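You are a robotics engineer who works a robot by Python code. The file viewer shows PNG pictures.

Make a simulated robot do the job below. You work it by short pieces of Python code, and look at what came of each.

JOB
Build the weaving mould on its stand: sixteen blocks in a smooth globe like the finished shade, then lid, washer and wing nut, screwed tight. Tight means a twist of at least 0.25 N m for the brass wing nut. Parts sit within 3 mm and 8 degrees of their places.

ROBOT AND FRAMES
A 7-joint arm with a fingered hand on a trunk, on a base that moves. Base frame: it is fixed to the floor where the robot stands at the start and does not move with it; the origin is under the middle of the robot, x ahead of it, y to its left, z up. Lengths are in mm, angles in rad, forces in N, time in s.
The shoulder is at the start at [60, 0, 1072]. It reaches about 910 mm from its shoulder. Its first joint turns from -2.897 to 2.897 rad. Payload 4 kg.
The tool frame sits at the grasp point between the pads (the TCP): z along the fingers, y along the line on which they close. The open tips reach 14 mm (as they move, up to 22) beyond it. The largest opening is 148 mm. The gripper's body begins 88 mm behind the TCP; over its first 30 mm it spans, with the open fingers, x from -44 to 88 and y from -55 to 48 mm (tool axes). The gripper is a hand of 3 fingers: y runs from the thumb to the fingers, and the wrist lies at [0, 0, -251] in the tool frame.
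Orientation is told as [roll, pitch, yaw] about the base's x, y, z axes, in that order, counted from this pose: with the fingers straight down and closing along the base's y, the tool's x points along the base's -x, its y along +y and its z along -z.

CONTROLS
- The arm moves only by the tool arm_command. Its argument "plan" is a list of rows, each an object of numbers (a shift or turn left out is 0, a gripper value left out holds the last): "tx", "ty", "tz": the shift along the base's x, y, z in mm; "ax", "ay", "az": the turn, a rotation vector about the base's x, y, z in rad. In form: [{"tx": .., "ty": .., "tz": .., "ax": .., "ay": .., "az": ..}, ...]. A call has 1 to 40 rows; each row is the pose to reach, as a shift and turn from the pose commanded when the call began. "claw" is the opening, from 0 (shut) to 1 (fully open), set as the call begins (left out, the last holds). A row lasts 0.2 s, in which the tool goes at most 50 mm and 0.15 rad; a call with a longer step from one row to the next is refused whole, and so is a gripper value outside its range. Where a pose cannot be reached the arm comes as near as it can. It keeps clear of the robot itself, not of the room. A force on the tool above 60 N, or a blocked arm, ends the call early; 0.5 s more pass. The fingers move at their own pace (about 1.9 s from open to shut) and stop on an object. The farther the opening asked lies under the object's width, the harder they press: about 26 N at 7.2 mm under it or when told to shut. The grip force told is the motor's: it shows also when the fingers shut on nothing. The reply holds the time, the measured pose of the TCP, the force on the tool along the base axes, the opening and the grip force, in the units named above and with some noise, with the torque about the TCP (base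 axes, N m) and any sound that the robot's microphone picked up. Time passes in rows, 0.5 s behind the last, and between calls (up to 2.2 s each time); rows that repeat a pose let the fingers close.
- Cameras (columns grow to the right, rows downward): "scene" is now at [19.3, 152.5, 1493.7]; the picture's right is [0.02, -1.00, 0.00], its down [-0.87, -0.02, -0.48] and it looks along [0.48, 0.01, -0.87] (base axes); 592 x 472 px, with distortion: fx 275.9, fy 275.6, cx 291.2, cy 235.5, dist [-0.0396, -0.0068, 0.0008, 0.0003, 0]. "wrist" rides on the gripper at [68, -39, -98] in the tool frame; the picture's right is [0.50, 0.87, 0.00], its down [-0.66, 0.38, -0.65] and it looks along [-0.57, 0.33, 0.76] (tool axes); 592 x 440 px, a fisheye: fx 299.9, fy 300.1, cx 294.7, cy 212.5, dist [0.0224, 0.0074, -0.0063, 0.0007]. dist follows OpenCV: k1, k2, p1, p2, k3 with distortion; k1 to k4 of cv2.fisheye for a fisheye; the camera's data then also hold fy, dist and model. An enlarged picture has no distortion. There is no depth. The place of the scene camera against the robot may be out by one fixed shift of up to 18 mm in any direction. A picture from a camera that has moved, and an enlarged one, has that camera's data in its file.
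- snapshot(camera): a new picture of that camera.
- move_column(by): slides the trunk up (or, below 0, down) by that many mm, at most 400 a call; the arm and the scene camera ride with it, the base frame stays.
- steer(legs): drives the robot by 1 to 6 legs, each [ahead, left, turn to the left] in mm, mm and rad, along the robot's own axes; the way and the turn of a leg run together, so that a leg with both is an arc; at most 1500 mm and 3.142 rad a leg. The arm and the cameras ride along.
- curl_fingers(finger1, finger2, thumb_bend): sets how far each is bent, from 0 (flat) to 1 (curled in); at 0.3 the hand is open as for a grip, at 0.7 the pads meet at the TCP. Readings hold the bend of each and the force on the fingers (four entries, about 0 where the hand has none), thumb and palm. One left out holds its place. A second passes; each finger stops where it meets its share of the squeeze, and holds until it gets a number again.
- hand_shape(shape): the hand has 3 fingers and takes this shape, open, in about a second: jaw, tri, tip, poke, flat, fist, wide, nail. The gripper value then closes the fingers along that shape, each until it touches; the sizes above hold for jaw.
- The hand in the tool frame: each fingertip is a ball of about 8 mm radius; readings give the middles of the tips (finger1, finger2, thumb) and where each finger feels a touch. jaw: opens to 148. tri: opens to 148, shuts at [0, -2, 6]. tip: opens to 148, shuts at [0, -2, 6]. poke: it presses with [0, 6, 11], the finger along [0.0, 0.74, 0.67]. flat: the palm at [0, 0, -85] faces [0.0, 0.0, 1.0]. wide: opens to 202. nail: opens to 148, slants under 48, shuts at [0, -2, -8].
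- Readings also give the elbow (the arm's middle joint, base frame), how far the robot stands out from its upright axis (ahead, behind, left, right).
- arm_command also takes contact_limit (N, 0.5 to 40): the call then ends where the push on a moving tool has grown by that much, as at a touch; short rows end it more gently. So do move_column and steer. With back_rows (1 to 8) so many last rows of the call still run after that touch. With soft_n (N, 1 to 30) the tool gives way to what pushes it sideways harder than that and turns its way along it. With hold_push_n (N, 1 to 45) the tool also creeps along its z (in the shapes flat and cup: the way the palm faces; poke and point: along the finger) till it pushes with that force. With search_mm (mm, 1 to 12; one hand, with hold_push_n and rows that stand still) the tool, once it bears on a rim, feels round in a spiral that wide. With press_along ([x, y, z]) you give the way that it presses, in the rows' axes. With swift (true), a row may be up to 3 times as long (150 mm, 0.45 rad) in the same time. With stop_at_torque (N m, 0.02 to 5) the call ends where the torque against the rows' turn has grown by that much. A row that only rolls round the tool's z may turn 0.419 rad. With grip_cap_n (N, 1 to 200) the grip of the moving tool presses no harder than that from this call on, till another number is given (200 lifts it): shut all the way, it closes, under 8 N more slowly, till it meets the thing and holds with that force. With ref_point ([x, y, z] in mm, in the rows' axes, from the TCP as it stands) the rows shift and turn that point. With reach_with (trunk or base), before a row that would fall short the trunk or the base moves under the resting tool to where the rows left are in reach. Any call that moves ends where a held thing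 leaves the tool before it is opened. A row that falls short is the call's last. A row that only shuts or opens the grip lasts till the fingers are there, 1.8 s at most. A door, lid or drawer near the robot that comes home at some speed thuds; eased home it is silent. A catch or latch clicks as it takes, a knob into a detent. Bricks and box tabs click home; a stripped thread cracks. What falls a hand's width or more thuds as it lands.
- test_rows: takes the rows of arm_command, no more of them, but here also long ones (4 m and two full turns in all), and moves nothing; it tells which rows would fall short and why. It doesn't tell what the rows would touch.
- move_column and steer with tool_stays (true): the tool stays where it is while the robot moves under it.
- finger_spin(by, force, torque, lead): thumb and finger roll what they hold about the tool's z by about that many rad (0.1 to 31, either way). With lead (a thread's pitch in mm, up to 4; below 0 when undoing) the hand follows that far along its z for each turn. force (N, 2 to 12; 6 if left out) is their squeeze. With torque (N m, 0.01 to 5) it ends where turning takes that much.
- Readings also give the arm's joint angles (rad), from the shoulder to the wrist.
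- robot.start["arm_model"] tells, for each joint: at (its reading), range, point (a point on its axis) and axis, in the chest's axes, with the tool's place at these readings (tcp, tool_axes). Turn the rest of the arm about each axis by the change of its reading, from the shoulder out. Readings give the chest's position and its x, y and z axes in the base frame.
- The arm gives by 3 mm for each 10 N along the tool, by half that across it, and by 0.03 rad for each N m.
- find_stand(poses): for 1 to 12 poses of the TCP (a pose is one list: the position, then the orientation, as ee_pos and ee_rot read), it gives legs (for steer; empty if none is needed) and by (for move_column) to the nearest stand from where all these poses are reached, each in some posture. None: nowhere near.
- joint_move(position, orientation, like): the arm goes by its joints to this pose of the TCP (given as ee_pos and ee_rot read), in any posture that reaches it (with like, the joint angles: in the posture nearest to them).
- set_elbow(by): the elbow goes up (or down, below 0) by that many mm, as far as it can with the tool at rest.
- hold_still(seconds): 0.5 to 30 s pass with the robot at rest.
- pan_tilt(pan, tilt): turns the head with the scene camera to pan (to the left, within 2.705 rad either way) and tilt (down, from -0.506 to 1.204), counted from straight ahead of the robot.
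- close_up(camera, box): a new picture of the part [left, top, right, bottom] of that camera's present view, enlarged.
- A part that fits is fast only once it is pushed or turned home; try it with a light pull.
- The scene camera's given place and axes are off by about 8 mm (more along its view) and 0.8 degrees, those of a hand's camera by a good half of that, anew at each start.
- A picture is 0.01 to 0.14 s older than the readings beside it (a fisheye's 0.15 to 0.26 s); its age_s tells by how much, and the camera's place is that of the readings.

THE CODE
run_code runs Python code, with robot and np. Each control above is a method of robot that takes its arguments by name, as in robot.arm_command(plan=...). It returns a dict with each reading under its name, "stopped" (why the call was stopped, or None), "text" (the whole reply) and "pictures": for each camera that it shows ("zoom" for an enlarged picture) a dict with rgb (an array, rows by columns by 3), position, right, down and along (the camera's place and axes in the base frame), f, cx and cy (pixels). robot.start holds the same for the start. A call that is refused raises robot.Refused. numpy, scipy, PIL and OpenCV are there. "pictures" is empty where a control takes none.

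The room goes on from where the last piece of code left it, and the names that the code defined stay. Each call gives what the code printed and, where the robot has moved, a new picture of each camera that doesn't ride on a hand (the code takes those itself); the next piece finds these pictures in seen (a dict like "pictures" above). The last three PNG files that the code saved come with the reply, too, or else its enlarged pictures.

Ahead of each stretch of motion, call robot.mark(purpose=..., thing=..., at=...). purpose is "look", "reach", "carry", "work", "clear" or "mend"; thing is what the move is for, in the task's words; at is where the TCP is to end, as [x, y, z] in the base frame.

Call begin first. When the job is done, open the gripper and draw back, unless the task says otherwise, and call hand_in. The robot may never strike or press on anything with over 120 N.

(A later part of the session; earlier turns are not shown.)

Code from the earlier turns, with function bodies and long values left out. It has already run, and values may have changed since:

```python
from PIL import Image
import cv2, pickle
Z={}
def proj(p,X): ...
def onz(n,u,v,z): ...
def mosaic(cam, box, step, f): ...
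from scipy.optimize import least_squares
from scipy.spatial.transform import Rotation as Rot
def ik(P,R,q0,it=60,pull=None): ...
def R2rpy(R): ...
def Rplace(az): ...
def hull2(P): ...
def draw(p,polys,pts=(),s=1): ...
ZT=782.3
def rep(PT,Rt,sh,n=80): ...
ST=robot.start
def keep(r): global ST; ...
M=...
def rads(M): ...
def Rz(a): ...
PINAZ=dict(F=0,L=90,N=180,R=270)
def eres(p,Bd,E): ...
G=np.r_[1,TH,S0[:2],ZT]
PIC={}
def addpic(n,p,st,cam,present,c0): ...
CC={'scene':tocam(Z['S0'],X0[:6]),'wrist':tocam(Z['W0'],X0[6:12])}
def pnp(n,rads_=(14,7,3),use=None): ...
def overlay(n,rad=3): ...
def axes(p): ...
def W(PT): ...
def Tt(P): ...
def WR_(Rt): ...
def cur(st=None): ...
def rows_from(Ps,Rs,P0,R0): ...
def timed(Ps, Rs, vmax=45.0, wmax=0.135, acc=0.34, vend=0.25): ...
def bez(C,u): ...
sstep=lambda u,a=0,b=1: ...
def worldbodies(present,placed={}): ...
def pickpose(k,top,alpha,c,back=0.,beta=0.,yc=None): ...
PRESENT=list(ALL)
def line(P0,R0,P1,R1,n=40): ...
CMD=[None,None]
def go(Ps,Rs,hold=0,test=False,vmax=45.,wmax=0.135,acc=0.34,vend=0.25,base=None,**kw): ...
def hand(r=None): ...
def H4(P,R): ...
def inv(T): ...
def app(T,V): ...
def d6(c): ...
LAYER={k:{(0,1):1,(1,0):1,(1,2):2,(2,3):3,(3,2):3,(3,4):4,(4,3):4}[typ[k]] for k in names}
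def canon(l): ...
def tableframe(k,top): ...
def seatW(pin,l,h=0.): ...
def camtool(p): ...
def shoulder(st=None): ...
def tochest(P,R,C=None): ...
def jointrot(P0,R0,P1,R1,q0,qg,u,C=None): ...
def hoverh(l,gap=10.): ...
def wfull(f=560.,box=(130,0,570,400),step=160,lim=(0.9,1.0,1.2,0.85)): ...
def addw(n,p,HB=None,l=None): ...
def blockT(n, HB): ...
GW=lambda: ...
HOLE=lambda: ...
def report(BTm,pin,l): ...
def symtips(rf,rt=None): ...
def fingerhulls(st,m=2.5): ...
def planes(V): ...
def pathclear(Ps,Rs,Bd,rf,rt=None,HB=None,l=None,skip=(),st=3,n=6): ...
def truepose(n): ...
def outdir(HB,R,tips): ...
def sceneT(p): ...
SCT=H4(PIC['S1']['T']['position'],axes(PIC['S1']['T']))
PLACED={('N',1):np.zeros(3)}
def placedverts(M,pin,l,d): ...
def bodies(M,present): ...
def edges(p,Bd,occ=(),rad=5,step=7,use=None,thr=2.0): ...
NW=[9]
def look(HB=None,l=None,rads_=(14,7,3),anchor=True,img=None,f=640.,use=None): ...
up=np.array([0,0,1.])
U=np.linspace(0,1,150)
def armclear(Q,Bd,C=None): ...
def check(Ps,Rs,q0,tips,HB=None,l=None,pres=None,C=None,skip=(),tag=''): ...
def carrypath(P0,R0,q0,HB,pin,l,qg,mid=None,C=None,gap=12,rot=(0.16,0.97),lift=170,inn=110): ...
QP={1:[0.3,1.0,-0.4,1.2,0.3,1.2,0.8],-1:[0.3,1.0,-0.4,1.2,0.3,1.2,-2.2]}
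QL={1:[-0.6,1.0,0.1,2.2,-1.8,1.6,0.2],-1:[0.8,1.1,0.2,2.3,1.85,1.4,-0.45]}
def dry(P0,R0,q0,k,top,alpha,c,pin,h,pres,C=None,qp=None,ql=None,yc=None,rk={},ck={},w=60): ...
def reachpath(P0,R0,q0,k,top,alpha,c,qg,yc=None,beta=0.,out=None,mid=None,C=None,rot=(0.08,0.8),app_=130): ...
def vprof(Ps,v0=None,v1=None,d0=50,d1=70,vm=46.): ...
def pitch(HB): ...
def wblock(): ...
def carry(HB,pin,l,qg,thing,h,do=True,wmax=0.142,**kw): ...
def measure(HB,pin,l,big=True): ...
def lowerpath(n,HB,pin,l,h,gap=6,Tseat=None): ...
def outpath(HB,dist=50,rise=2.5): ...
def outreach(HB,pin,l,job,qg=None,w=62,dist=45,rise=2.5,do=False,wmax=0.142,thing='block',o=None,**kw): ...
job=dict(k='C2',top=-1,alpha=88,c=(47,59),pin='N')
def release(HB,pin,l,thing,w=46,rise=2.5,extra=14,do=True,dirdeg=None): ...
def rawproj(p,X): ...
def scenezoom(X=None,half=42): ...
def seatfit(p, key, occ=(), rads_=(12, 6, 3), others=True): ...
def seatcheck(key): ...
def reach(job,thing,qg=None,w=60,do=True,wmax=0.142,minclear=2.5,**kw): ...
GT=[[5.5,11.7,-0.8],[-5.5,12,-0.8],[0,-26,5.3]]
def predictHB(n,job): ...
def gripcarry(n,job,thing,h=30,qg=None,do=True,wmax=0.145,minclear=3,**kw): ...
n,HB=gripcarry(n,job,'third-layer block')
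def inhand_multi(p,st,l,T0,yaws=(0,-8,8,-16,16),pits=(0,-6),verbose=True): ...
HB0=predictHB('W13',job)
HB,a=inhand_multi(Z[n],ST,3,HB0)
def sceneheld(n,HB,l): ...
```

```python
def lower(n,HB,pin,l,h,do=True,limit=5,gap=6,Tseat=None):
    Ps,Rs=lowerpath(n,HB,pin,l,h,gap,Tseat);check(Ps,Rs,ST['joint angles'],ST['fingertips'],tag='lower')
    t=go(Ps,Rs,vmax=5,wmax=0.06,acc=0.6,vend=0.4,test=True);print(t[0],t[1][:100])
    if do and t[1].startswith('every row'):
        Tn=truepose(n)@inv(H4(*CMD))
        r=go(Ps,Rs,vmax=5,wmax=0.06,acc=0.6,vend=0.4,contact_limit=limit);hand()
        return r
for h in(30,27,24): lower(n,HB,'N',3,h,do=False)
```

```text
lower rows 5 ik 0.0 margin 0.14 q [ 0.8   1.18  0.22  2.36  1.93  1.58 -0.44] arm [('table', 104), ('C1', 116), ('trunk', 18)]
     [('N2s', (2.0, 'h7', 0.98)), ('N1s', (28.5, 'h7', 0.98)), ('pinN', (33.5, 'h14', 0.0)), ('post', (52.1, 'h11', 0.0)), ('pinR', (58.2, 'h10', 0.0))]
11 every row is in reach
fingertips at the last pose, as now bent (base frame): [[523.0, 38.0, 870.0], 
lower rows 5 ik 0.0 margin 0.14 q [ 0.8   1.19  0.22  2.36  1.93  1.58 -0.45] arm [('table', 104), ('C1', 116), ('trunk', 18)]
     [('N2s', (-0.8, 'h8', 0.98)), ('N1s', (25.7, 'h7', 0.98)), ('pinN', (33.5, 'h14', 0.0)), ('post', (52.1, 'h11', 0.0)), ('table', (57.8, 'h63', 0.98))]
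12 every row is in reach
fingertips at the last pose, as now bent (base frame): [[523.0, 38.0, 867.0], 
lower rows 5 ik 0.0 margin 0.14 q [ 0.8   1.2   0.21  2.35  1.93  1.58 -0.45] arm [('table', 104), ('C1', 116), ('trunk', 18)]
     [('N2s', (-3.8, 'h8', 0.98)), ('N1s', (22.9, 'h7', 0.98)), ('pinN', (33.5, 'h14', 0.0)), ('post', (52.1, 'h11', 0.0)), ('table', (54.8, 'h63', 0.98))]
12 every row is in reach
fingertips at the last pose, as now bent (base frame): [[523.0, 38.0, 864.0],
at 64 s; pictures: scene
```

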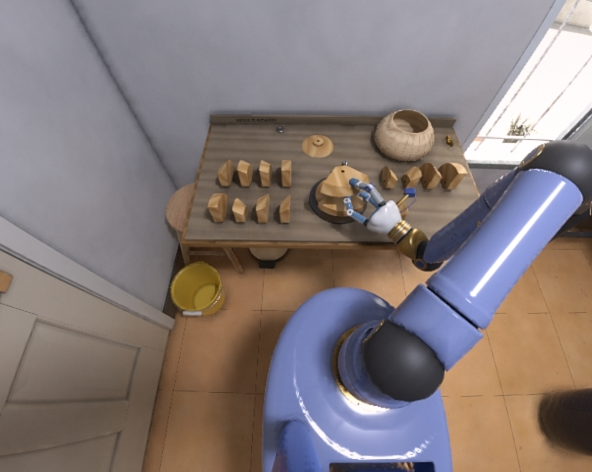

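```python
def measure(HB,pin,l,multi=True,scene=False):
    p=wfull(640.,box=(90,0,560,400),lim=(1.0,1.0,1.15,0.85))
    HB,_=inhand_multi(p,ST,l,HB,**({} if multi else dict(yaws=(0,),pits=(0,))))
    n='W%d'%NW[0];NW[0]+=1;addw(n,p,HB,l);fit=pnp(n,(14,7,3))
    Tn=truepose(n);P,R=cur(PIC[n]['st']);Pr,Rr=cur()
    print(n,'fit',np.round(fit,2),'pic-cmd',Tn[:3,3]-P,np.degrees(Rot.from_matrix(Tn[:3,:3]@R.T).as_rotvec()),'pic-read',Tn[:3,3]-Pr,'pitch',pitch(HB),'tips',[app(inv(HB),t).round(1) for t in ST['fingertips']])
    report(blockT(n,HB),pin,l)
    a=overlay(n);H=hull2(proj(camtool(p),app(HB,canon(l))));cv2.polylines(a,[np.round(H).astype(np.int32)],True,(0,255,255),1,cv2.LINE_AA)
    Image.fromarray(cv2.resize(a,None,fx=0.6,fy=0.6,interpolation=cv2.INTER_AREA)).save('o.png')
    if scene: sceneheld(n,HB,l)
    return n,HB
r=lower(n,HB,'N',3,27.5)
n,HB=measure(HB,'N',3,multi=False)
release(HB,'N',3,'third-layer block',do=False)
```

```text
lower rows 5 ik 0.0 margin 0.14 q [ 0.8   1.19  0.22  2.36  1.93  1.58 -0.45] arm [('table', 104), ('C1', 116), ('trunk', 18)]
     [('N2s', (-0.3, 'h8', 0.98)), ('N1s', (26.2, 'h7', 0.98)), ('pinN', (33.5, 'h14', 0.0)), ('post', (52.1, 'h11', 0.0)), ('pinR', (58.2, 'h10', 0.0))]
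12 every row is in reach
fingertips at the last pose, as now bent (base frame): [[523.0, 38.0, 867.0], 
rows 12 stopped None t 66.3 err [0.74 1.43 2.08] [-0.12 -0.36 -0.17] F [-1.3, -0.3, -0.7] M [-0.03, 0.02, -0.02] q [0.799, 1.183, 0.22, 2.363, 1.934, 1.583, -0.452] {}
{'width': 30.3, 'grip_force': 26.2, 'bend': [0.71, 0.71, 0.6], 'finger forces': [0.0, 0.0, 0.1, 0.0, 25.8, 0.0], 'fingertips': [[5.0, 10.8, 1.1], [-6.5, 10.2, -0.2], [-0.5, -27.3, 6.5]], 'touch': [None, None, [-0.9, -23.3, 6.1]]}
inhand 131 / 150 shift [-0.01  0.03  0.  ] turn (pitch,yaw,roll) [0.13 0.27 0.01]
W15 fit [  0.29 556.  ] pic-cmd [1.78 0.21 0.58] [ 0.07 -0.44  0.04] pic-read [ 1.04 -1.22 -1.5 ] pitch (np.float64(-3.5), np.float64(0.6)) tips [array([ 69.3, -19.9,  43.9]), array([ 67.6, -19.5,  55.4]), array([64.8, 18.4, 48.9])]
hole offset [ 0.44  0.47 29.14] turn [ 0.19 -0.33 -0.26]
tips [array([71.13, 21.8 ]), array([57.51, 73.73])] dir 12.0 dist 39.0
out rows 3 ik 0.0 margin 0.16 q [ 0.86  1.18  0.13  2.4   1.82  1.62 -0.46] arm [('table', 111), ('C1', 149), ('trunk', 3)]
     [('N2s', (-2.3, 'h9', 0.0)), ('N1s', (24.1, 'h8', 0.0)), ('pinN', (33.9, 'h15', 0.0)), ('post', (48.8, 'h15', 0.0)), ('pinR', (55.0, 'h15', 0.0))]
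at 66 s; pictures: scene, o.png
```

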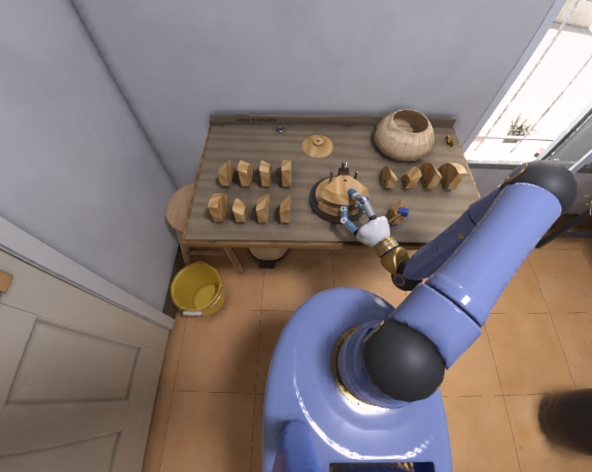

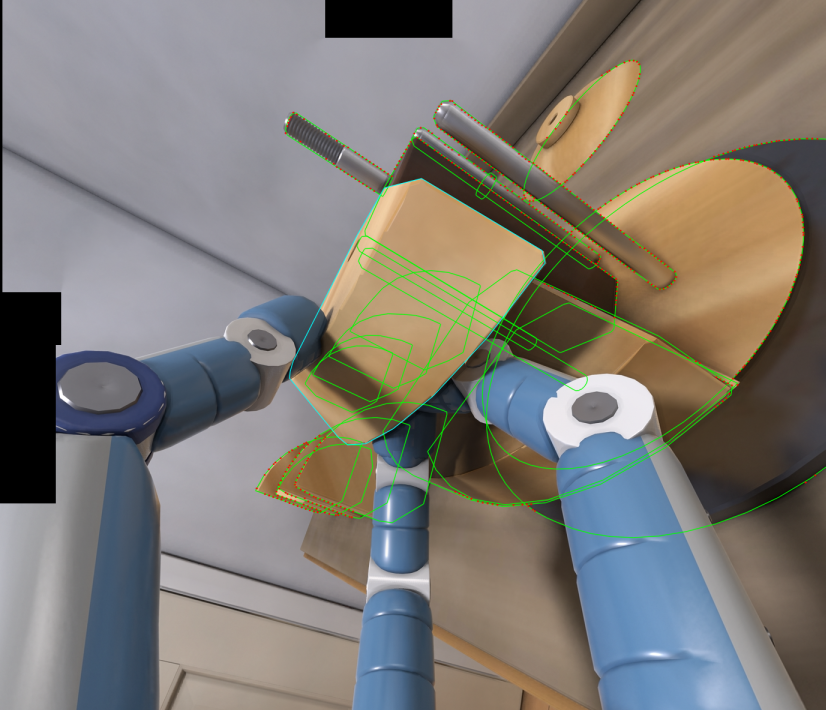

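```python
release(HB,'N',3,'third-layer block')
seatcheck(('N',3))
```

```text
tips [array([71.13, 21.8 ]), array([57.51, 73.73])] dir 12.0 dist 39.0
out rows 3 ik 0.0 margin 0.16 q [ 0.86  1.18  0.13  2.4   1.82  1.62 -0.46] arm [('table', 111), ('C1', 149), ('trunk', 3)]
     [('N2s', (-2.3, 'h9', 0.0)), ('N1s', (24.1, 'h8', 0.0)), ('pinN', (33.9, 'h15', 0.0)), ('post', (48.8, 'h15', 0.0)), ('pinR', (55.0, 'h15', 0.0))]
rows 7 stopped None t 68.2 err [0.68 0.52 1.68] [-0.12 -0.36 -0.17] F [-0.4, 0.3, 0.8] M [0.02, -0.01, 0.0] q [0.862, 1.176, 0.136, 2.407, 1.817, 1.621, -0.468] {}
('N', 3) shift [-0.05  1.23] yaw 3.59 up -1.27 n 138 med 0.22
at 68 s; pictures: scene, s.png
```

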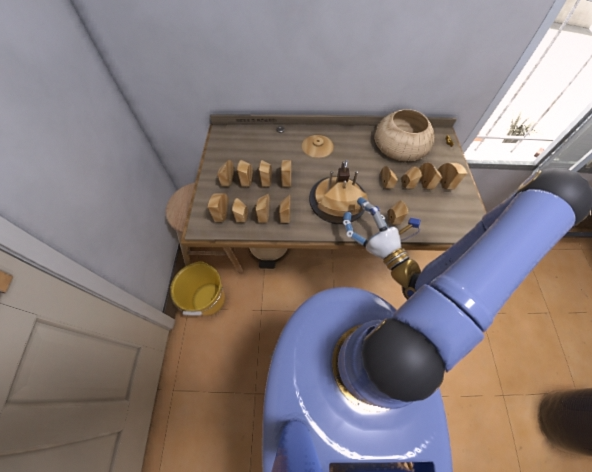

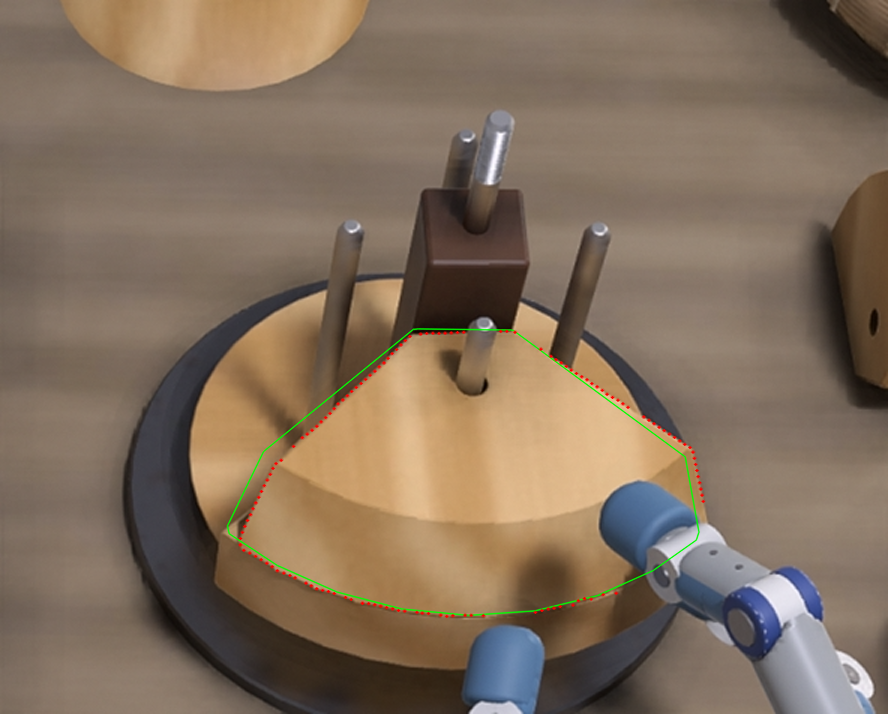

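```python
for nm,pic,uv,z in [('green','W0',(480,25),0),('green top','W0',(475,45),100),('red','W0',(680,100),0),('pedal','S1',(400,995),20),('stoolleg','S1',(250,1020),0),('shadow','S1',(1190,900),0),('bucket','S1',(150,1130),250)]:
    T=PIC[pic]['T'];print(nm,(onz(T,*uv,(z-G[4])/G[0])*G[0])[:2])
print('shoulder now',(app(shoulder(),[60,0,0])-G[2:5])@Rz(G[1]))
def station(x,y,z=1073.,hd=0.):  # shoulder in real mm, table axes
    R=Rz(G[1]+hd);s=G[2:5]+Rz(G[1])@[x,y,0];s[2]=z;return H4(s-R@[60,0,0],R)
def predHB(P,R,k,top):
    HB=inv(H4(P,R))@tableframe(k,top);c=app(inv(HB),[0,-7.2,4.5]);c[1]=0
    eu=HB[:3,0].copy();ew=np.array([0,-np.cos(0.07),np.sin(0.07)]);eu-=ew*(eu@ew);eu/=np.linalg.norm(eu);A=np.c_[eu,ew,np.cross(eu,ew)]
    return H4(np.array([0,-7.7,4.5])-A@c,A)
def reldir(HB,l,w=46,extra=14):
    tips=[app(inv(HB),t)[[0,2]] for t in symtips(w/2+8)[:2]];h=HOLE()[[0,2]];rb=rads(M)[l-1]*G[0];rm=max(rads(M)[l-1],rads(M)[l])*G[0]
    rem=np.array([max(rb+3-np.linalg.norm(t),0.1) for t in tips]);c=(rem[0]*tips[0]+rem[1]*tips[1])/rem.sum();d=(c-h)/np.linalg.norm(c-h)
    return d,max(-t@d+np.sqrt(max((t@d)**2-t@t+(rm+extra)**2,0)) for t in tips)
def dry(P0,R0,q0,k,top,alpha,c,pin,h,pres,C=None,qp=None,ql=None,yc=None,rk={},ck={},w=60):
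    l=LAYER[k];pres=list(pres)
    Ps,Rs=reachpath(P0,R0,q0,k,top,alpha,c,qp or QP[top],yc=yc,C=C,**rk);q=check(Ps,Rs,q0,w/2+8,pres=pres,C=C,tag='== reach '+k)
    P0,R0=Ps[-1],Rs[-1];HB=predHB(P0,R0,k,top);pres.remove(k)
    Ps,Rs=carrypath(P0,R0,q,HB,pin,l,ql or QL[top],C=C,**ck);q=check(Ps,Rs,q,GT,HB,l,pres=pres,C=C,skip=('table',),tag='carry')
    Tb=seatW(pin,l,h)@inv(HB);Ps,Rs=line(Ps[-1],Rs[-1],Tb[:3,3],Tb[:3,:3],24);q=check(Ps,Rs,q,GT,pres=pres,C=C,tag='lower')
    d,dist=reldir(HB,l);d=Rs[-1]@HB[:3,:3]@[d[0],0,d[1]];Ps,Rs=line(Ps[-1]+up*2,Rs[-1],Ps[-1]+d*dist+up*2,Rs[-1],12);q=check(Ps,Rs,q,31,pres=pres,C=C,tag='out')
    PLACED.setdefault((pin,l),np.zeros(3))
    return Ps[-1],Rs[-1],q,pres+[(pin,l)]
C=station(-410,-190)
Pq,Rq=pickpose('C1',1,68,(35,35),160);q,e=ik(*tochest(Pq,Rq,C),QP[1]);print(q,e)
QR=[1.0,1.0,0.2,1.9,1.5,1.5,-0.5]
s=dry(Pq,Rq,q,'C1',1,68,(35,35),'N',27,PRESENT,C,rk=dict(out=up*0,mid=Pq))
for az in(235,245):
    a=np.radians(az);print('place R',az);rep([0,-62,ZT+90],Rplace(a),np.array([-410,-190,1072+20.]))
```

```text
green [ 196.1 -525.6]
green top [ 163.54 -500.41]
red [ 229.26 -336.15]
pedal [ 49.05 299.59]
stoolleg [ 27.48 449.93]
shadow [ 177.71 -507.15]
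bucket [-163.17  467.54]
shoulder now [-507.81  -18.37  312.82]
[-0.35  0.6  -0.45  1.62  0.23  1.36  1.4 ] 5.023550393156162e-05
== reach C1 rows 6 ik 0.0 margin 0.64 q [-0.33  0.76 -0.38  1.92  0.33  0.92  1.32] arm [('D1', 149), ('stud', 154), ('trunk', 247)]
     [('C1', (4.1, 'h31', 0.9)), ('D1', (8.5, 'h78', 0.99)), ('table', (14.7, 'h15', 0.99)), ('D2', (29.7, 'h5', 0.96)), ('N3s', (35.1, 'h37', 0.99))]
carry rows 34 ik 0.0 margin 0.09 q [-1.06  1.01  0.1   2.21 -1.61  1.73  0.08] arm [('A2', 87), ('A1', 99), ('trunk', 95)]
     [('N3s', (3.4, 'h21', 0.99)), ('pinN', (8.2, 'h31', 0.99)), ('D1', (8.5, 'h78', 0.0)), ('post', (10.7, 'blk', 0.99)), ('stud', (11.4, 'blk', 0.99))]
lower rows 1 ik 0.0 margin 0.28 q [-1.06  1.05  0.1   2.19 -1.61  1.73  0.09] arm [('table', 108), ('A1', 138), ('trunk', 95)]
     [('N3s', (-6.3, 'h22', 0.96)), ('pinN', (5.9, 'h31', 0.96)), ('N2s', (19.8, 'h21', 0.96)), ('post', (29.5, 'h28', 0.5)), ('stud', (38.9, 'h47', 0.96))]
out rows 4 ik 0.0 margin 0.21 q [-1.15  1.05  0.18  2.16 -1.49  1.79  0.07] arm [('table', 108), ('A1', 138), ('trunk', 95)]
     [('N3s', (-3.9, 'h23', 0.0)), ('pinN', (12.6, 'h31', 0.0)), ('post', (18.7, 'h31', 0.0)), ('N2s', (20.7, 'h21', 0.0)), ('pinL', (28.7, 'h31', 0.0))]
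place R 235
   [ 1.38  1.75  0.91  2.24 -1.94 -0.38  2.94] 0.06 [-318. -505. 1009.]
   [ 1.49  1.9   0.97  2.24 -2.35 -0.22 -3.  ] 0.0 [-353. -498.  965.]
   [ 1.49  1.9   0.97  2.24 -2.35 -0.22 -3.  ] 0.0 [-353. -498.  965.]
   [ 1.49  1.9   0.97  2.24 -2.35 -0.22 -3.  ] 0.0 [-353. -498.  965.]
   [ 0.79  1.27  0.45  2.24 -1.46 -1.15  2.79] 0.21 [-167. -415. 1161.]
   [ 0.66  1.21  0.33  2.24 -1.41 -1.3   2.82] 0.19 [-144. -381. 1177.]
   [ 0.17  1.16 -0.1   2.24 -1.2  -1.75  2.94] 0.06 [ -92. -249. 1193.]
   [ 0.01  1.19 -0.24  2.24 -1.11 -1.89  3.  ] 0.0 [ -85. -201. 1186.]
   [ 0.86  1.3   0.51  2.24  1.65  1.08 -0.35] 0.33 [-180. -431. 1151.]
   [ 0.7   1.23  0.37  2.24  1.72  1.26 -0.33] 0.33 [-150. -391. 1173.]
   [ 0.66  1.22  0.34  2.24  1.73  1.29 -0.33] 0.33 [-145. -383. 1177.]
   [ 0.66  1.22  0.33  2.24  1.73  1.29 -0.33] 0.33 [-144. -382. 1177.]
   [ 0.64  1.21  0.31  2.24  1.74  1.32 -0.32] 0.33 [-140. -375. 1179.]
   [ 0.56  1.19  0.25  2.24  1.77  1.39 -0.31] 0.33 [-130. -355. 1185.]
   [ 0.56  1.19  0.24  2.24  1.77  1.39 -0.31] 0.33 [-130. -355. 1185.]
   [ 0.31  1.16  0.02  2.24  1.88  1.63 -0.25] 0.33 [-102. -287. 1195.]
   [ 0.26  1.16 -0.02  2.24  1.9   1.67 -0.23] 0.33 [ -98. -273. 1194.]
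   [ 0.25  1.16 -0.03  2.24  1.91  1.68 -0.23] 0.32 [ -97. -270. 1194.]
   [ 0.06  1.18 -0.19  2.24  2.    1.85 -0.16] 0.16 [ -87. -218. 1189.]
   [ 0.06  1.18 -0.2   2.24  2.    1.85 -0.16] 0.16 [ -86. -216. 1188.]
   [-0.09  1.21 -0.33  2.24  2.09  1.98 -0.09] 0.03 [ -83. -173. 1178.]
   [-0.09  1.21 -0.33  2.24  2.09  1.98 -0.09] 0.03 [ -83. -172. 1178.]
   [-0.11  1.22 -0.35  2.24  2.11  2.   -0.08] 0.0 [ -83. -165. 1175.]
place R 245
   [ 1.41  1.84  1.02  2.11 -2.86 -0.4  -2.42] 0.0 [-327. -500.  984.]
   [1.26 1.64 0.9  2.11 0.85 0.54 0.23] 0.42 [-281. -500. 1048.]
   [1.44 1.9  1.05 2.11 0.09 0.39 0.89] 0.16 [-338. -496.  968.]
   [1.17 1.53 0.81 2.11 1.06 0.66 0.08] 0.45 [-253. -490. 1082.]
   [ 1.    1.38  0.65  2.11  1.28  0.88 -0.05] 0.45 [-209. -460. 1129.]
   [ 0.83  1.27  0.49  2.11  1.41  1.08 -0.11] 0.45 [-173. -422. 1162.]
   [ 0.76  1.24  0.43  2.11  1.46  1.15 -0.12] 0.45 [-161. -405. 1171.]
   [ 0.64  1.19  0.32  2.11  1.52  1.27 -0.13] 0.45 [-143. -376. 1184.]
   [ 0.5   1.16  0.17  2.11  1.6   1.41 -0.13] 0.45 [-123. -338. 1194.]
   [ 0.25  1.15 -0.07  2.11  1.73  1.65 -0.11] 0.36 [ -98. -271. 1197.]
   [ 0.12  1.16 -0.19  2.11  1.79  1.77 -0.09] 0.24 [ -90. -236. 1193.]
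   [ 0.07  1.17 -0.23  2.11  1.82  1.81 -0.08] 0.2 [ -88. -222. 1190.]
   [-0.03  1.2  -0.34  2.11  1.88  1.91 -0.04] 0.09 [ -84. -191. 1182.]
   [-0.08  1.22 -0.38  2.11  1.91  1.96 -0.03] 0.05 [ -83. -178. 1177.]
at 68 s; pictures: none, as the robot has not moved
```

```python
def tiltseat(pin,l,h,gam,s=0.,yaw=0.,axdeg=0.):
    T=seatW(pin,l,h);hc=app(T,HOLE());rad=WR_(Rz(np.radians(PINAZ[pin])))[:,0];ax=np.cross(up,Rz(np.radians(axdeg))@rad)
    R=Rot.from_rotvec(-ax*np.radians(gam)).as_matrix()@Rz(np.radians(yaw))
    return H4(hc+s*rad-R@hc,R)@T
Bd=worldbodies([k for k in PRESENT if k!='C1'])
for al,c in((68,(35,35)),(68,(33,38)),(68,(37,35)),(75,(35,37))):
    HBp=predHB(*pickpose('C1',1,al,c),'C1',1)
    print(al,c,[app(inv(HBp),t)[[0,2]].round() for t in GT])
    for gam,h in((0,26),(10.5,20),(10.5,22),(13,20)):
        T=tiltseat('N',4,h,gam,1.)@inv(HBp);print('   ',gam,h,pathclear([T[:3,3]],[T[:3,:3]],Bd,GT,n=2),pathclear([T[:3,3]],[T[:3,:3]],Bd,31,n=1))
print(hoverh(4,0))
```

```text
68 (35, 35) [array([42., 38.]), array([32., 42.]), array([36., 37.])]
    0 26 [('N3s', (-7.3, 'h22', 0.0)), ('pinN', (6.8, 'h31', 0.0))] [('N3s', (-6.9, 'h23', 0.0))]
    10.5 20 [('N3s', (-5.9, 'h22', 0.0)), ('pinN', (7.6, 'h31', 0.0))] [('N3s', (-6.9, 'h24', 0.0))]
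    10.5 22 [('N3s', (-4.1, 'h22', 0.0)), ('pinN', (7.6, 'h31', 0.0))] [('N3s', (-5.2, 'h23', 0.0))]
    13 20 [('N3s', (-4.2, 'h23', 0.0)), ('pinN', (7.7, 'h31', 0.0))] [('N3s', (-5.7, 'h24', 0.0))]
68 (33, 38) [array([40., 41.]), array([30., 45.]), array([34., 40.])]
    0 26 [('N3s', (-6.6, 'h22', 0.0)), ('pinN', (9.2, 'h31', 0.0))] [('N3s', (-5.3, 'h23', 0.0))]
    10.5 20 [('N3s', (-5.5, 'h23', 0.0)), ('pinN', (9.9, 'h31', 0.0))] [('N3s', (-6.6, 'h24', 0.0))]
    10.5 22 [('N3s', (-3.5, 'h23', 0.0)), ('pinN', (9.9, 'h31', 0.0))] [('N3s', (-4.7, 'h24', 0.0))]
    13 20 [('N3s', (-4.0, 'h23', 0.0)), ('pinN', (10.0, 'h31', 0.0))] [('N3s', (-5.5, 'h24', 0.0))]
68 (37, 35) [array([44., 38.]), array([34., 42.]), array([38., 37.])]
    0 26 [('N3s', (-7.3, 'h22', 0.0)), ('pinN', (7.9, 'h31', 0.0))] [('N3s', (-7.0, 'h23', 0.0))]
    10.5 20 [('N3s', (-5.5, 'h22', 0.0)), ('pinN', (8.7, 'h31', 0.0))] [('N3s', (-6.6, 'h24', 0.0))]
    10.5 22 [('N3s', (-3.8, 'h22', 0.0)), ('pinN', (8.7, 'h31', 0.0))] [('N3s', (-4.8, 'h23', 0.0))]
    13 20 [('N3s', (-3.9, 'h23', 0.0)), ('pinN', (8.8, 'h31', 0.0))] [('N3s', (-5.4, 'h24', 0.0))]
75 (35, 37) [array([42., 41.]), array([31., 43.]), array([35., 39.])]
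    0 26 [('N3s', (-7.3, 'h22', 0.0)), ('pinN', (8.1, 'h31', 0.0))] [('N3s', (-3.5, 'h22', 0.0))]
    10.5 20 [('N3s', (-7.5, 'h22', 0.0)), ('pinN', (8.7, 'h31', 0.0))] [('N3s', (-6.0, 'h23', 0.0))]
    10.5 22 [('N3s', (-5.6, 'h22', 0.0)), ('pinN', (8.7, 'h31', 0.0))] [('N3s', (-4.6, 'h23', 0.0))]
    13 20 [('N3s', (-6.0, 'h22', 0.0)), ('pinN', (8.8, 'h31', 0.0))] [('N3s', (-5.6, 'h23', 0.0))]
25.7722031206169
at 68 s; pictures: none, as the robot has not moved
```

```python
WTIPS=[[28,19.5,5.5],[-28,19.5,5.5],[0,-17,2.5]]
def wideHB(P,R,k,top,pit=0.04,ycen=1.):
    HB=inv(H4(P,R))@tableframe(k,top);c=app(inv(HB),[0,-2,4.]);c[1]=0
    eu=HB[:3,0].copy();ew=np.array([0,-np.cos(pit),-np.sin(pit)]);eu-=ew*(eu@ew);eu/=np.linalg.norm(eu);A=np.c_[eu,ew,np.cross(eu,ew)]
    return H4(np.array([0,ycen,4.])-A@c,A)
for al,c in((68,(38,35)),(65,(37,35))):
    P,R=pickpose('C1',1,al,c,yc=-2);print(pathclear([P],[R],worldbodies(PRESENT),48,n=4))
    HBp=wideHB(P,R,'C1',1);print(al,c,[app(inv(HBp),t).round() for t in WTIPS])
    for gam,h,axd in((0,22,0),(7,18,0),(7,18,-15),(9,17,-15)):
        T=tiltseat('N',4,h,gam,.7,0,axd)@inv(HBp);print('   ',gam,h,axd,pathclear([T[:3,3]],[T[:3,:3]],Bd,WTIPS,n=2))
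QL[1]=[-0.6,1.0,0.1,2.2,-1.8,1.6,0.2];QR=[0.6,1.1,0.25,2.1,1.6,1.3,-0.2]
s1=dry(*s[:3],'D3',1,79,(43,38),'R',32,s[3],C,ql=QR)
s2=dry(*s1[:3],'D4',1,80,(55,55),'R',30,s1[3],C,ql=QR)
s3=dry(*s2[:3],'A2',1,75,(52,52),'R',29,s2[3],C,ql=QR,qp=[-0.8,1.0,-0.2,1.2,0.2,1.2,1.8])
s4=dry(*s3[:3],'D2',1,79,(45,29),'R',25,s3[3],C,ql=QR)
```

```text
[('C1', (3.8, 'h31', 0.0)), ('table', (11.2, 'h15', 0.0)), ('D1', (12.2, 'h78', 0.0)), ('D2', (29.7, 'h5', 0.0))]
68 (38, 35) [array([ 64., -19.,  25.]), array([ 12., -19.,  46.]), array([39., 18., 37.])]
    0 22 0 [('N3s', (-0.4, 'h23', 0.0)), ('pinN', (12.9, 'h31', 0.0))]
    7 18 0 [('N3s', (-0.5, 'h24', 0.0)), ('pinN', (13.0, 'h31', 0.0))]
    7 18 -15 [('N3s', (1.0, 'h26', 0.0)), ('pinN', (13.1, 'h31', 0.0))]
    9 17 -15 [('N3s', (1.1, 'h26', 0.0)), ('pinN', (13.1, 'h31', 0.0))]
[('C1', (3.8, 'h31', 0.0)), ('D1', (8.5, 'h78', 0.0)), ('table', (9.2, 'h15', 0.0)), ('D2', (29.2, 'h5', 0.0))]
65 (37, 35) [array([ 63., -19.,  24.]), array([ 12., -19.,  48.]), array([38., 18., 37.])]
    0 22 0 [('N3s', (-0.0, 'h24', 0.0)), ('pinN', (14.2, 'h31', 0.0))]
    7 18 0 [('N3s', (-0.2, 'h24', 0.0)), ('pinN', (14.3, 'h31', 0.0))]
    7 18 -15 [('N3s', (1.3, 'h26', 0.0)), ('pinN', (14.4, 'h31', 0.0))]
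    9 17 -15 [('N3s', (1.4, 'h26', 0.0)), ('pinN', (14.4, 'h31', 0.0))]
== reach D3 rows 35 ik 0.0 margin 0.21 q [ 0.06  0.94 -0.27  1.4   0.2   1.01  1.21] arm [('stud', 68), ('N4s', 77), ('trunk', 89)]
     [('D2', (-0.8, 'h39', 0.99)), ('shade', (2.9, 'h78', 0.99)), ('D3', (4.1, 'h31', 0.92)), ('D4', (6.2, 'h21', 0.99)), ('N3s', (12.8, 'h31', 0.0))]
carry rows 21 ik 0.0 margin 0.24 q [ 0.58  1.05  0.28  2.31  1.76  1.44 -0.24] arm [('table', 89), ('D4', 104), ('trunk', 62)]
     [('D2', (2.8, 'h38', 0.0)), ('shade', (2.9, 'h78', 0.0)), ('N4s', (5.4, 'h21', 0.99)), ('N3s', (6.1, 'h21', 0.99)), ('D4', (8.2, 'h21', 0.0))]
lower rows 5 ik 0.0 margin 0.25 q [ 0.55  1.33  0.23  2.12  1.71  1.46 -0.32] arm [('table', 14), ('D2', 122), ('trunk', 62)]
     [('N3s', (-2.5, 'h21', 0.38)), ('plate', (0.6, 'h23', 0.96)), ('table', (2.1, 'h77', 0.96)), ('N1s', (2.4, 'h21', 0.88)), ('N4s', (2.9, 'h21', 0.12))]
out rows 4 ik 0.0 margin 0.32 q [ 0.64  1.34  0.1   2.24  1.56  1.53 -0.44] arm [('table', -4), ('D2', 121), ('trunk', 21)]
     [('N1s', (-9.6, 'h26', 0.25)), ('N2s', (-4.6, 'h31', 0.75)), ('plate', (2.3, 'h23', 0.0)), ('table', (4.1, 'h77', 0.75)), ('pinR', (7.3, 'h31', 0.0))]
== reach D4 rows 22 ik 0.0 margin 0.18 q [ 0.08  1.01 -0.45  1.26  0.35  1.12  1.02] arm [('table', 4), ('D4', 150), ('trunk', 13)]
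     [('D4', (4.1, 'h31', 0.92)), ('table', (5.5, 'h76', 0.0)), ('N2s', (7.3, 'h31', 0.0)), ('R1s', (7.7, 'h15', 0.0)), ('N1s', (8.2, 'h31', 0.0))]
carry rows 20 ik 0.0 margin 0.24 q [ 0.49  1.02  0.12  2.32  1.76  1.57 -0.2 ] arm [('table', 89), ('D2', 142), ('trunk', 61)]
     [('post', (10.5, 'blk', 0.99)), ('N4s', (10.7, 'blk', 0.99)), ('stud', (11.4, 'blk', 0.99)), ('N3s', (19.3, 'h22', 0.99)), ('pinR', (20.1, 'blk', 0.99))]
lower rows 4 ik 0.0 margin 0.25 q [ 0.48  1.22  0.11  2.18  1.74  1.59 -0.28] arm [('table', 34), ('D2', 133), ('trunk', 61)]
     [('R1s', (-3.1, 'h22', 0.96)), ('N3s', (9.2, 'h21', 0.62)), ('N2s', (15.0, 'h21', 0.75)), ('N1s', (15.2, 'h21', 0.96)), ('N4s', (19.0, 'h23', 0.25))]
out rows 3 ik 0.0 margin 0.37 q [ 0.55  1.21  0.02  2.19  1.63  1.64 -0.26] arm [('table', 22), ('D2', 132), ('trunk', 60)]
     [('R1s', (-1.0, 'h22', 0.0)), ('N2s', (6.8, 'h22', 0.0)), ('N1s', (8.4, 'h22', 0.0)), ('N3s', (12.1, 'h26', 0.0)), ('D1', (13.1, 'h5', 0.0))]
== reach A2 rows 25 ik 0.0 margin 0.14 q [-0.88  1.05 -0.18  1.13  0.36  1.19  2.17] arm [('table', 22), ('stud', 102), ('trunk', 37)]
     [('R2s', (3.7, 'h31', 0.0)), ('A2', (4.1, 'h31', 0.96)), ('stud', (5.4, 'h0', 0.38)), ('N4s', (8.4, 'h5', 0.3)), ('A1', (12.6, 'h26', 0.99))]
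carry rows 24 ik 0.0 margin 0.3 q [ 0.46  1.01  0.1   2.26  1.69  1.57 -0.13] arm [('table', 89), ('D2', 113), ('trunk', 81)]
     [('stud', (-1.0, 'blk', 0.6)), ('post', (10.5, 'blk', 0.99)), ('N4s', (10.7, 'blk', 0.99)), ('pinR', (14.2, 'blk', 0.99)), ('A1', (15.7, 'h26', 0.0))]
lower rows 3 ik 0.0 margin 0.31 q [ 0.45  1.13  0.09  2.18  1.68  1.58 -0.18] arm [('table', 55), ('D2', 117), ('trunk', 81)]
     [('R2s', (-4.1, 'h22', 0.96)), ('N3s', (10.3, 'h21', 0.96)), ('N2s', (17.1, 'h21', 0.96)), ('N4s', (19.1, 'h23', 0.38)), ('D1', (22.5, 'h4', 0.96))]
out rows 3 ik 0.0 margin 0.37 q [ 0.53  1.12  0.01  2.18  1.56  1.63 -0.15] arm [('table', 49), ('D2', 117), ('trunk', 81)]
     [('R2s', (-2.0, 'h23', 0.0)), ('N3s', (1.7, 'h23', 0.0)), ('D1', (9.9, 'h5', 0.25)), ('N2s', (10.1, 'h22', 0.0)), ('N4s', (15.2, 'h26', 0.0))]
== reach D2 rows 21 ik 0.0 margin 0.28 q [-0.18  0.97 -0.44  1.45  0.41  1.01  1.19] arm [('table', 49), ('shade', 133), ('trunk', 84)]
     [('shade', (-3.8, 'h6', 0.99)), ('D2', (4.0, 'h31', 0.88)), ('D1', (10.3, 'h43', 0.99)), ('R3s', (10.9, 'h31', 0.0)), ('R2s', (13.7, 'h31', 0.0))]
carry rows 21 ik 0.0 margin 0.26 q [ 0.36  1.01  0.09  2.29  1.85  1.61 -0.18] arm [('table', 89), ('shade', 120), ('trunk', 68)]
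     [('shade', (0.1, 'h78', 0.0)), ('R3s', (2.6, 'h21', 0.99)), ('N4s', (4.9, 'h21', 0.99)), ('pinR', (5.4, 'h29', 0.99)), ('N3s', (7.4, 'h21', 0.99))]
lower rows 2 ik 0.0 margin 0.27 q [ 0.36  1.05  0.09  2.27  1.85  1.62 -0.2 ] arm [('table', 74), ('D1', 144), ('trunk', 68)]
     [('R3s', (-10.2, 'h21', 0.96)), ('N3s', (0.1, 'h21', 0.96)), ('N4s', (4.4, 'h21', 0.96)), ('pinR', (4.9, 'h29', 0.25)), ('R2s', (17.8, 'h21', 0.96))]
out rows 4 ik 0.0 margin 0.29 q [ 0.45  1.04 -0.01  2.24  1.69  1.67 -0.14] arm [('table', 73), ('D1', 144), ('trunk', 68)]
     [('R3s', (-9.3, 'h21', 0.0)), ('N3s', (-7.6, 'h21', 0.0)), ('N4s', (-4.5, 'h21', 0.0)), ('pinR', (-1.3, 'h31', 0.0)), ('post', (14.6, 'h31', 0.0))]
at 68 s; pictures: none, as the robot has not moved
```

```python
job=dict(k='C1',top=1,alpha=67,c=(38,35),pin='N',yc=-2)
C=station(-410,-190);C0=shoulder();Dm=C@inv(C0)
Pq,Rq=pickpose('C1',1,67,(38,35),150,yc=-2);Tq=inv(Dm)@H4(Pq,Rq);P1,R1=Tq[:3,3],Tq[:3,:3];print(Tt(P1))
P0,R0=CMD
Rs,qb,e=jointrot(P0,R0,P1,R1,ST['joint angles'],[-0.35,0.6,-0.45,1.62,0.23,1.36,1.4],sstep(U,0.05,1));print(qb,e)
Ps=bez([P0,P0+up*70,P1+up*10+WR_(np.eye(3))@[-15,-20,0],P1],U)
check(Ps,Rs,ST['joint angles'],48,tag='lift');print(go(Ps,Rs,wmax=0.145,test=True))
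a,b=line(P1,R1,Pq,Rq);print(pathclear(a,b,worldbodies(PRESENT),48))
def leg_to(x,y,hd=0.):
    bx,by,h=ST['robot x, y, heading'];Cn=station(x,y,hd=hd);c=np.array(ST['chest position'])[:2];dh=G[1]+hd-h
    d=Rot.from_euler('z',-(h+dh/2)).as_matrix()[:2,:2]@(Cn[:2,3]-c)
    if abs(dh)<0.012: dh=0.
    else: d*=(dh/2)/np.sin(dh/2)
    return [float(d[0]),float(d[1]),float(dh)]
print(leg_to(-410,-190))
```

```text
[-101.48    1.7   174.14]
[-0.35  0.64 -0.44  1.61  0.24  1.37  1.41] 0.0002889841891001316
lift rows 23 ik 0.0 margin 0.13 q [-0.22  0.61 -0.25  1.61  0.14  1.35  1.49] arm [('C1', 102), ('table', 117), ('trunk', 3)]
     [('N2s', (9.5, 'h15', 0.0)), ('N3s', (10.2, 'h15', 0.0)), ('N1s', (34.1, 'h15', 0.0)), ('pinN', (34.4, 'h14', 0.99)), ('stud', (37.8, 'h6', 0.99))]
(21, 'every row is in reach\nfingertips at the last pose, as now bent (base frame): [[524.0, 42.0, 925.0], [475.0, 27.0, 947.0], [485.0, 79.0, 936.0]]')
[('pinN', (34.4, 'h14', 0.0)), ('stud', (37.8, 'h6', 0.0)), ('N3s', (39.6, 'h15', 0.23)), ('pinR', (44.4, 'h11', 0.15)), ('post', (44.8, 'h11', 0.07)), ('N2s', (67.6, 'h15', 0.23))]
[97.24406740977945, -171.61069819921138, 0.0]
at 68 s; pictures: scene
```

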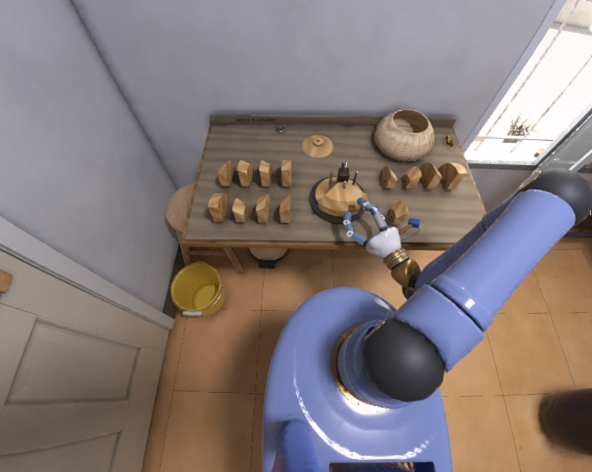

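```python
robot.mark(purpose='reach',thing='top-layer block',at=list(map(float,pickpose('C1',1,67,(38,35),yc=-2)[0])))
r=go(Ps,Rs,wmax=0.145,claw=80/148)
def drive(x,y,hd=0.):
    c0=shoulder();old=list(CMD);r=keep(robot.steer(legs=[leg_to(x,y,hd)]));print(r['stopped'],r['time_s'],'shoulder',(app(shoulder(),[60,0,0])-G[2:5])@Rz(G[1]),r['stands out'],r['robot x, y, heading'])
    CMD[:]=cur()
def rescene(n,box=(150,90,470,260)):
    global SCT
    Z[n]=mosaic('scene',box,110,1300.);addpic(n,Z[n],ST,'scene',PRESENT,CC['scene']);T0=PIC[n]['T'];print(n,pnp(n,(20,10,5,3)),'moved',PIC[n]['T']['position']-T0['position'])
    SCT=H4(PIC[n]['T']['position'],axes(PIC[n]['T']));Image.fromarray(overlay(n)).save('s.png')
drive(-410,-190)
rescene('S3',(110,110,400,260))
n=look()
```

```text
rows 21 stopped None t 72.8 err [1.69 1.03 0.05] [ 0.16 -0.16  0.32] F [0.0, 0.5, -0.2] M [0.01, 0.0, -0.01] q [-0.206, 0.604, -0.237, 1.604, 0.131, 1.351, 1.492] {}
None 74.8 shoulder [-410.39 -190.31  313.42] [613.0, 353.0, 331.0, 288.0] [195.3, -236.3, 0.279]
S3 (np.float64(0.15316256833319983), 727) moved [ 2.14 -1.83  0.88]
W16 fit [  0.34 457.  ] pic-cmd [ 1.43 -0.91 -1.03] [-0.27  0.02 -0.09] pic-read [ 1.43 -0.91 -1.03] [-0.27  0.02 -0.09]
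at 75 s; pictures: scene, s.png, o.png
```

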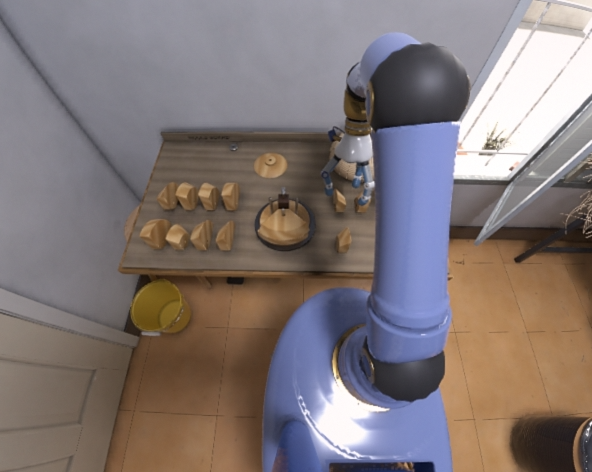

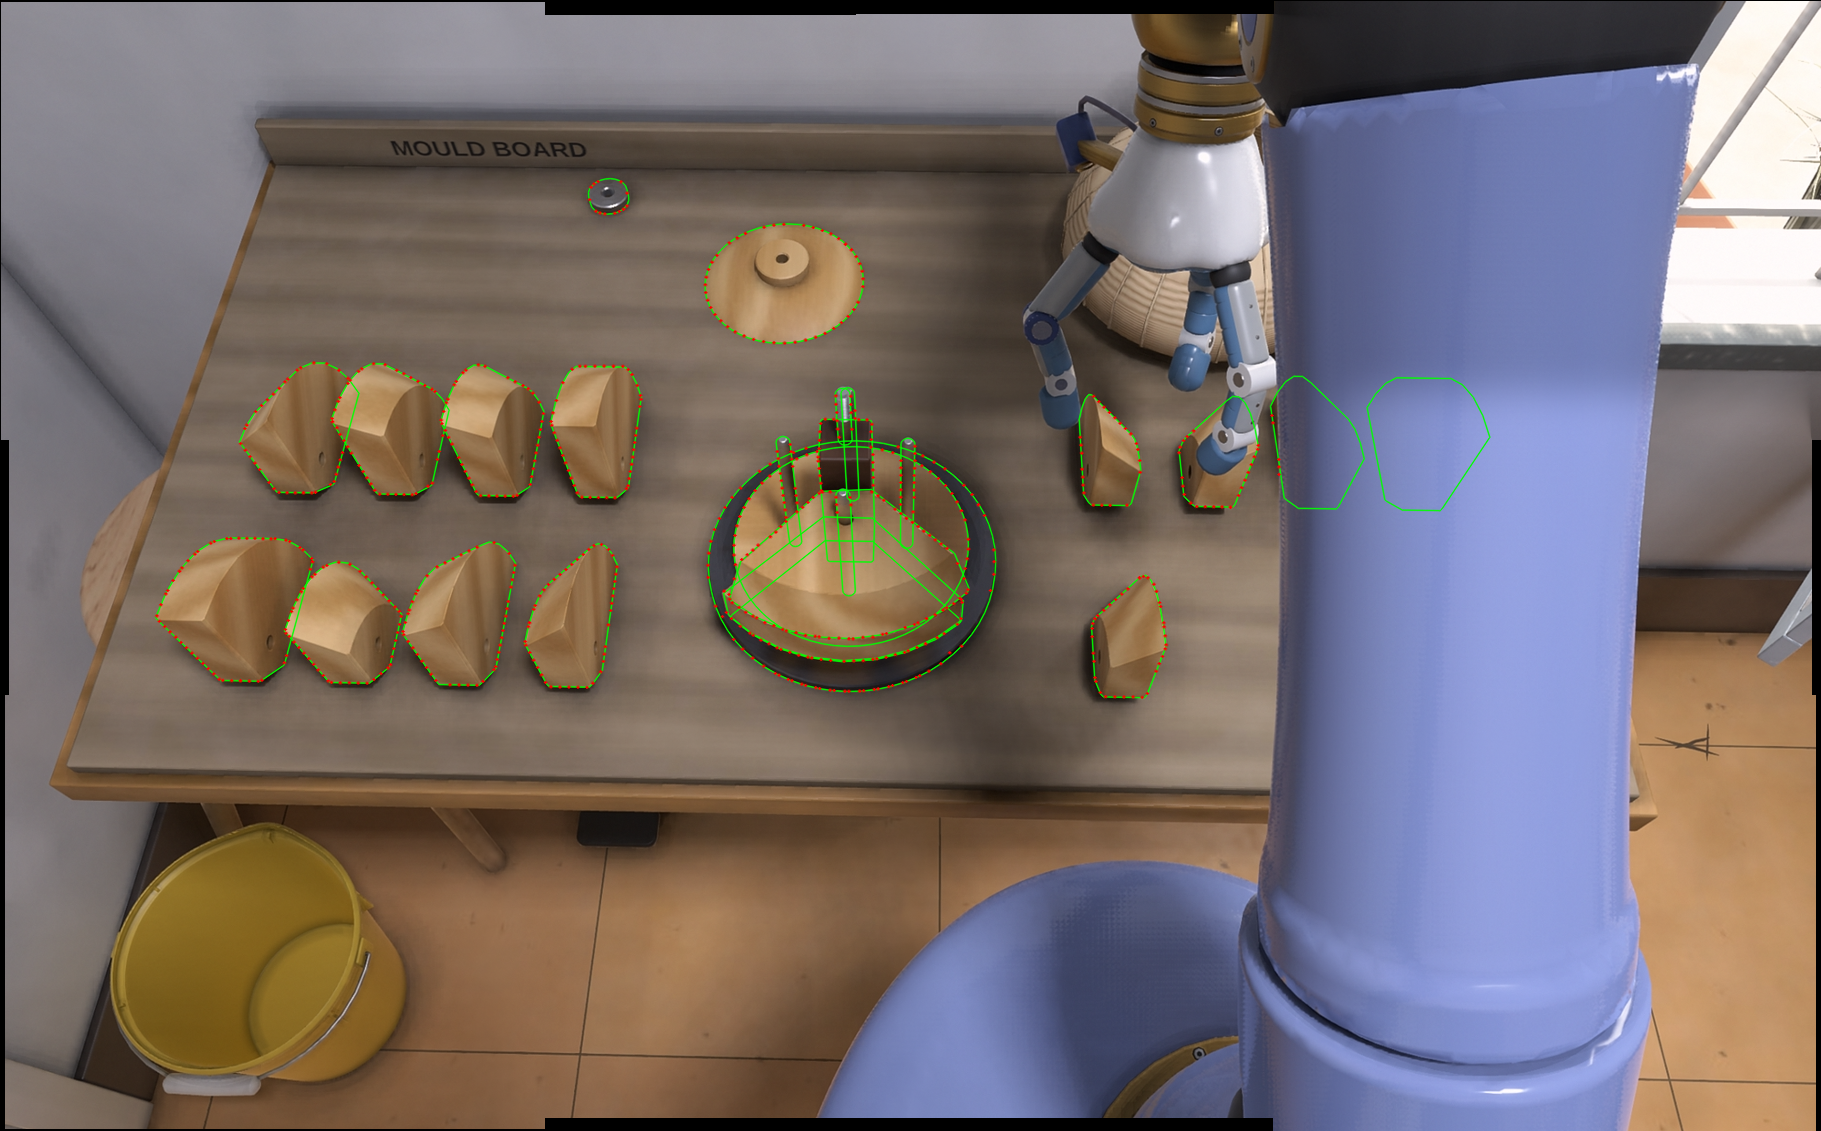

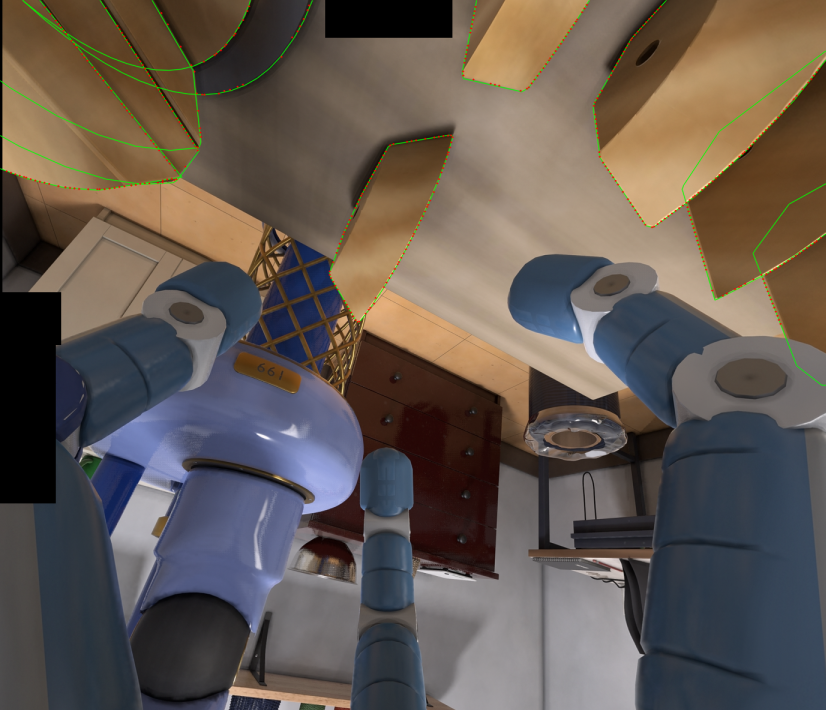

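```python
P1,R1=pickpose('C1',1,67,(38,35),yc=-2);Pm,_=pickpose('C1',1,67,(38,35),90,yc=-2)
Ps=bez([CMD[0],Pm,P1],U);Rs=line(*CMD,P1,R1,50)[1]+[R1]*100
check(Ps,Rs,ST['joint angles'],48)
go(Ps,Rs,vmax=vprof(Ps,None,22,0,50),hold=1)
n=look(anchor=False)
HB0=inv(truepose(n))@tableframe('C1',1);print([app(inv(HB0),t).round(1) for t in ST['fingertips']])
```

```text
rows 6 ik 0.0 margin 0.66 q [-0.2   0.76 -0.2   1.89  0.19  0.92  1.45] arm [('D1', 138), ('pinR', 145), ('trunk', 244)]
     [('C1', (3.7, 'h31', 0.78)), ('table', (10.6, 'h15', 0.99)), ('D1', (11.0, 'h78', 0.99)), ('D2', (27.6, 'h5', 0.92)), ('N3s', (30.6, 'h37', 0.99))]
rows 9 stopped None t 76.8 err [-3.8   0.31  1.28] [ 0.36 -0.1   0.33] F [0.1, -1.0, 0.8] M [0.0, 0.0, 0.02] q [-0.201, 0.744, -0.204, 1.908, 0.192, 0.913, 1.443] {}
W17 fit [  0.18 163.  ] pic-cmd [-2.24  0.05  0.16] [0.28 0.11 0.24] pic-read [ 1.57 -0.26 -1.12] [-0.07  0.21 -0.09]
[array([ 74.6, -25.6,  17.8]), array([ -1.3, -25.3,  50.4]), array([35.8, 46.7, 34.9])]
at 77 s; pictures: scene, o.png
```

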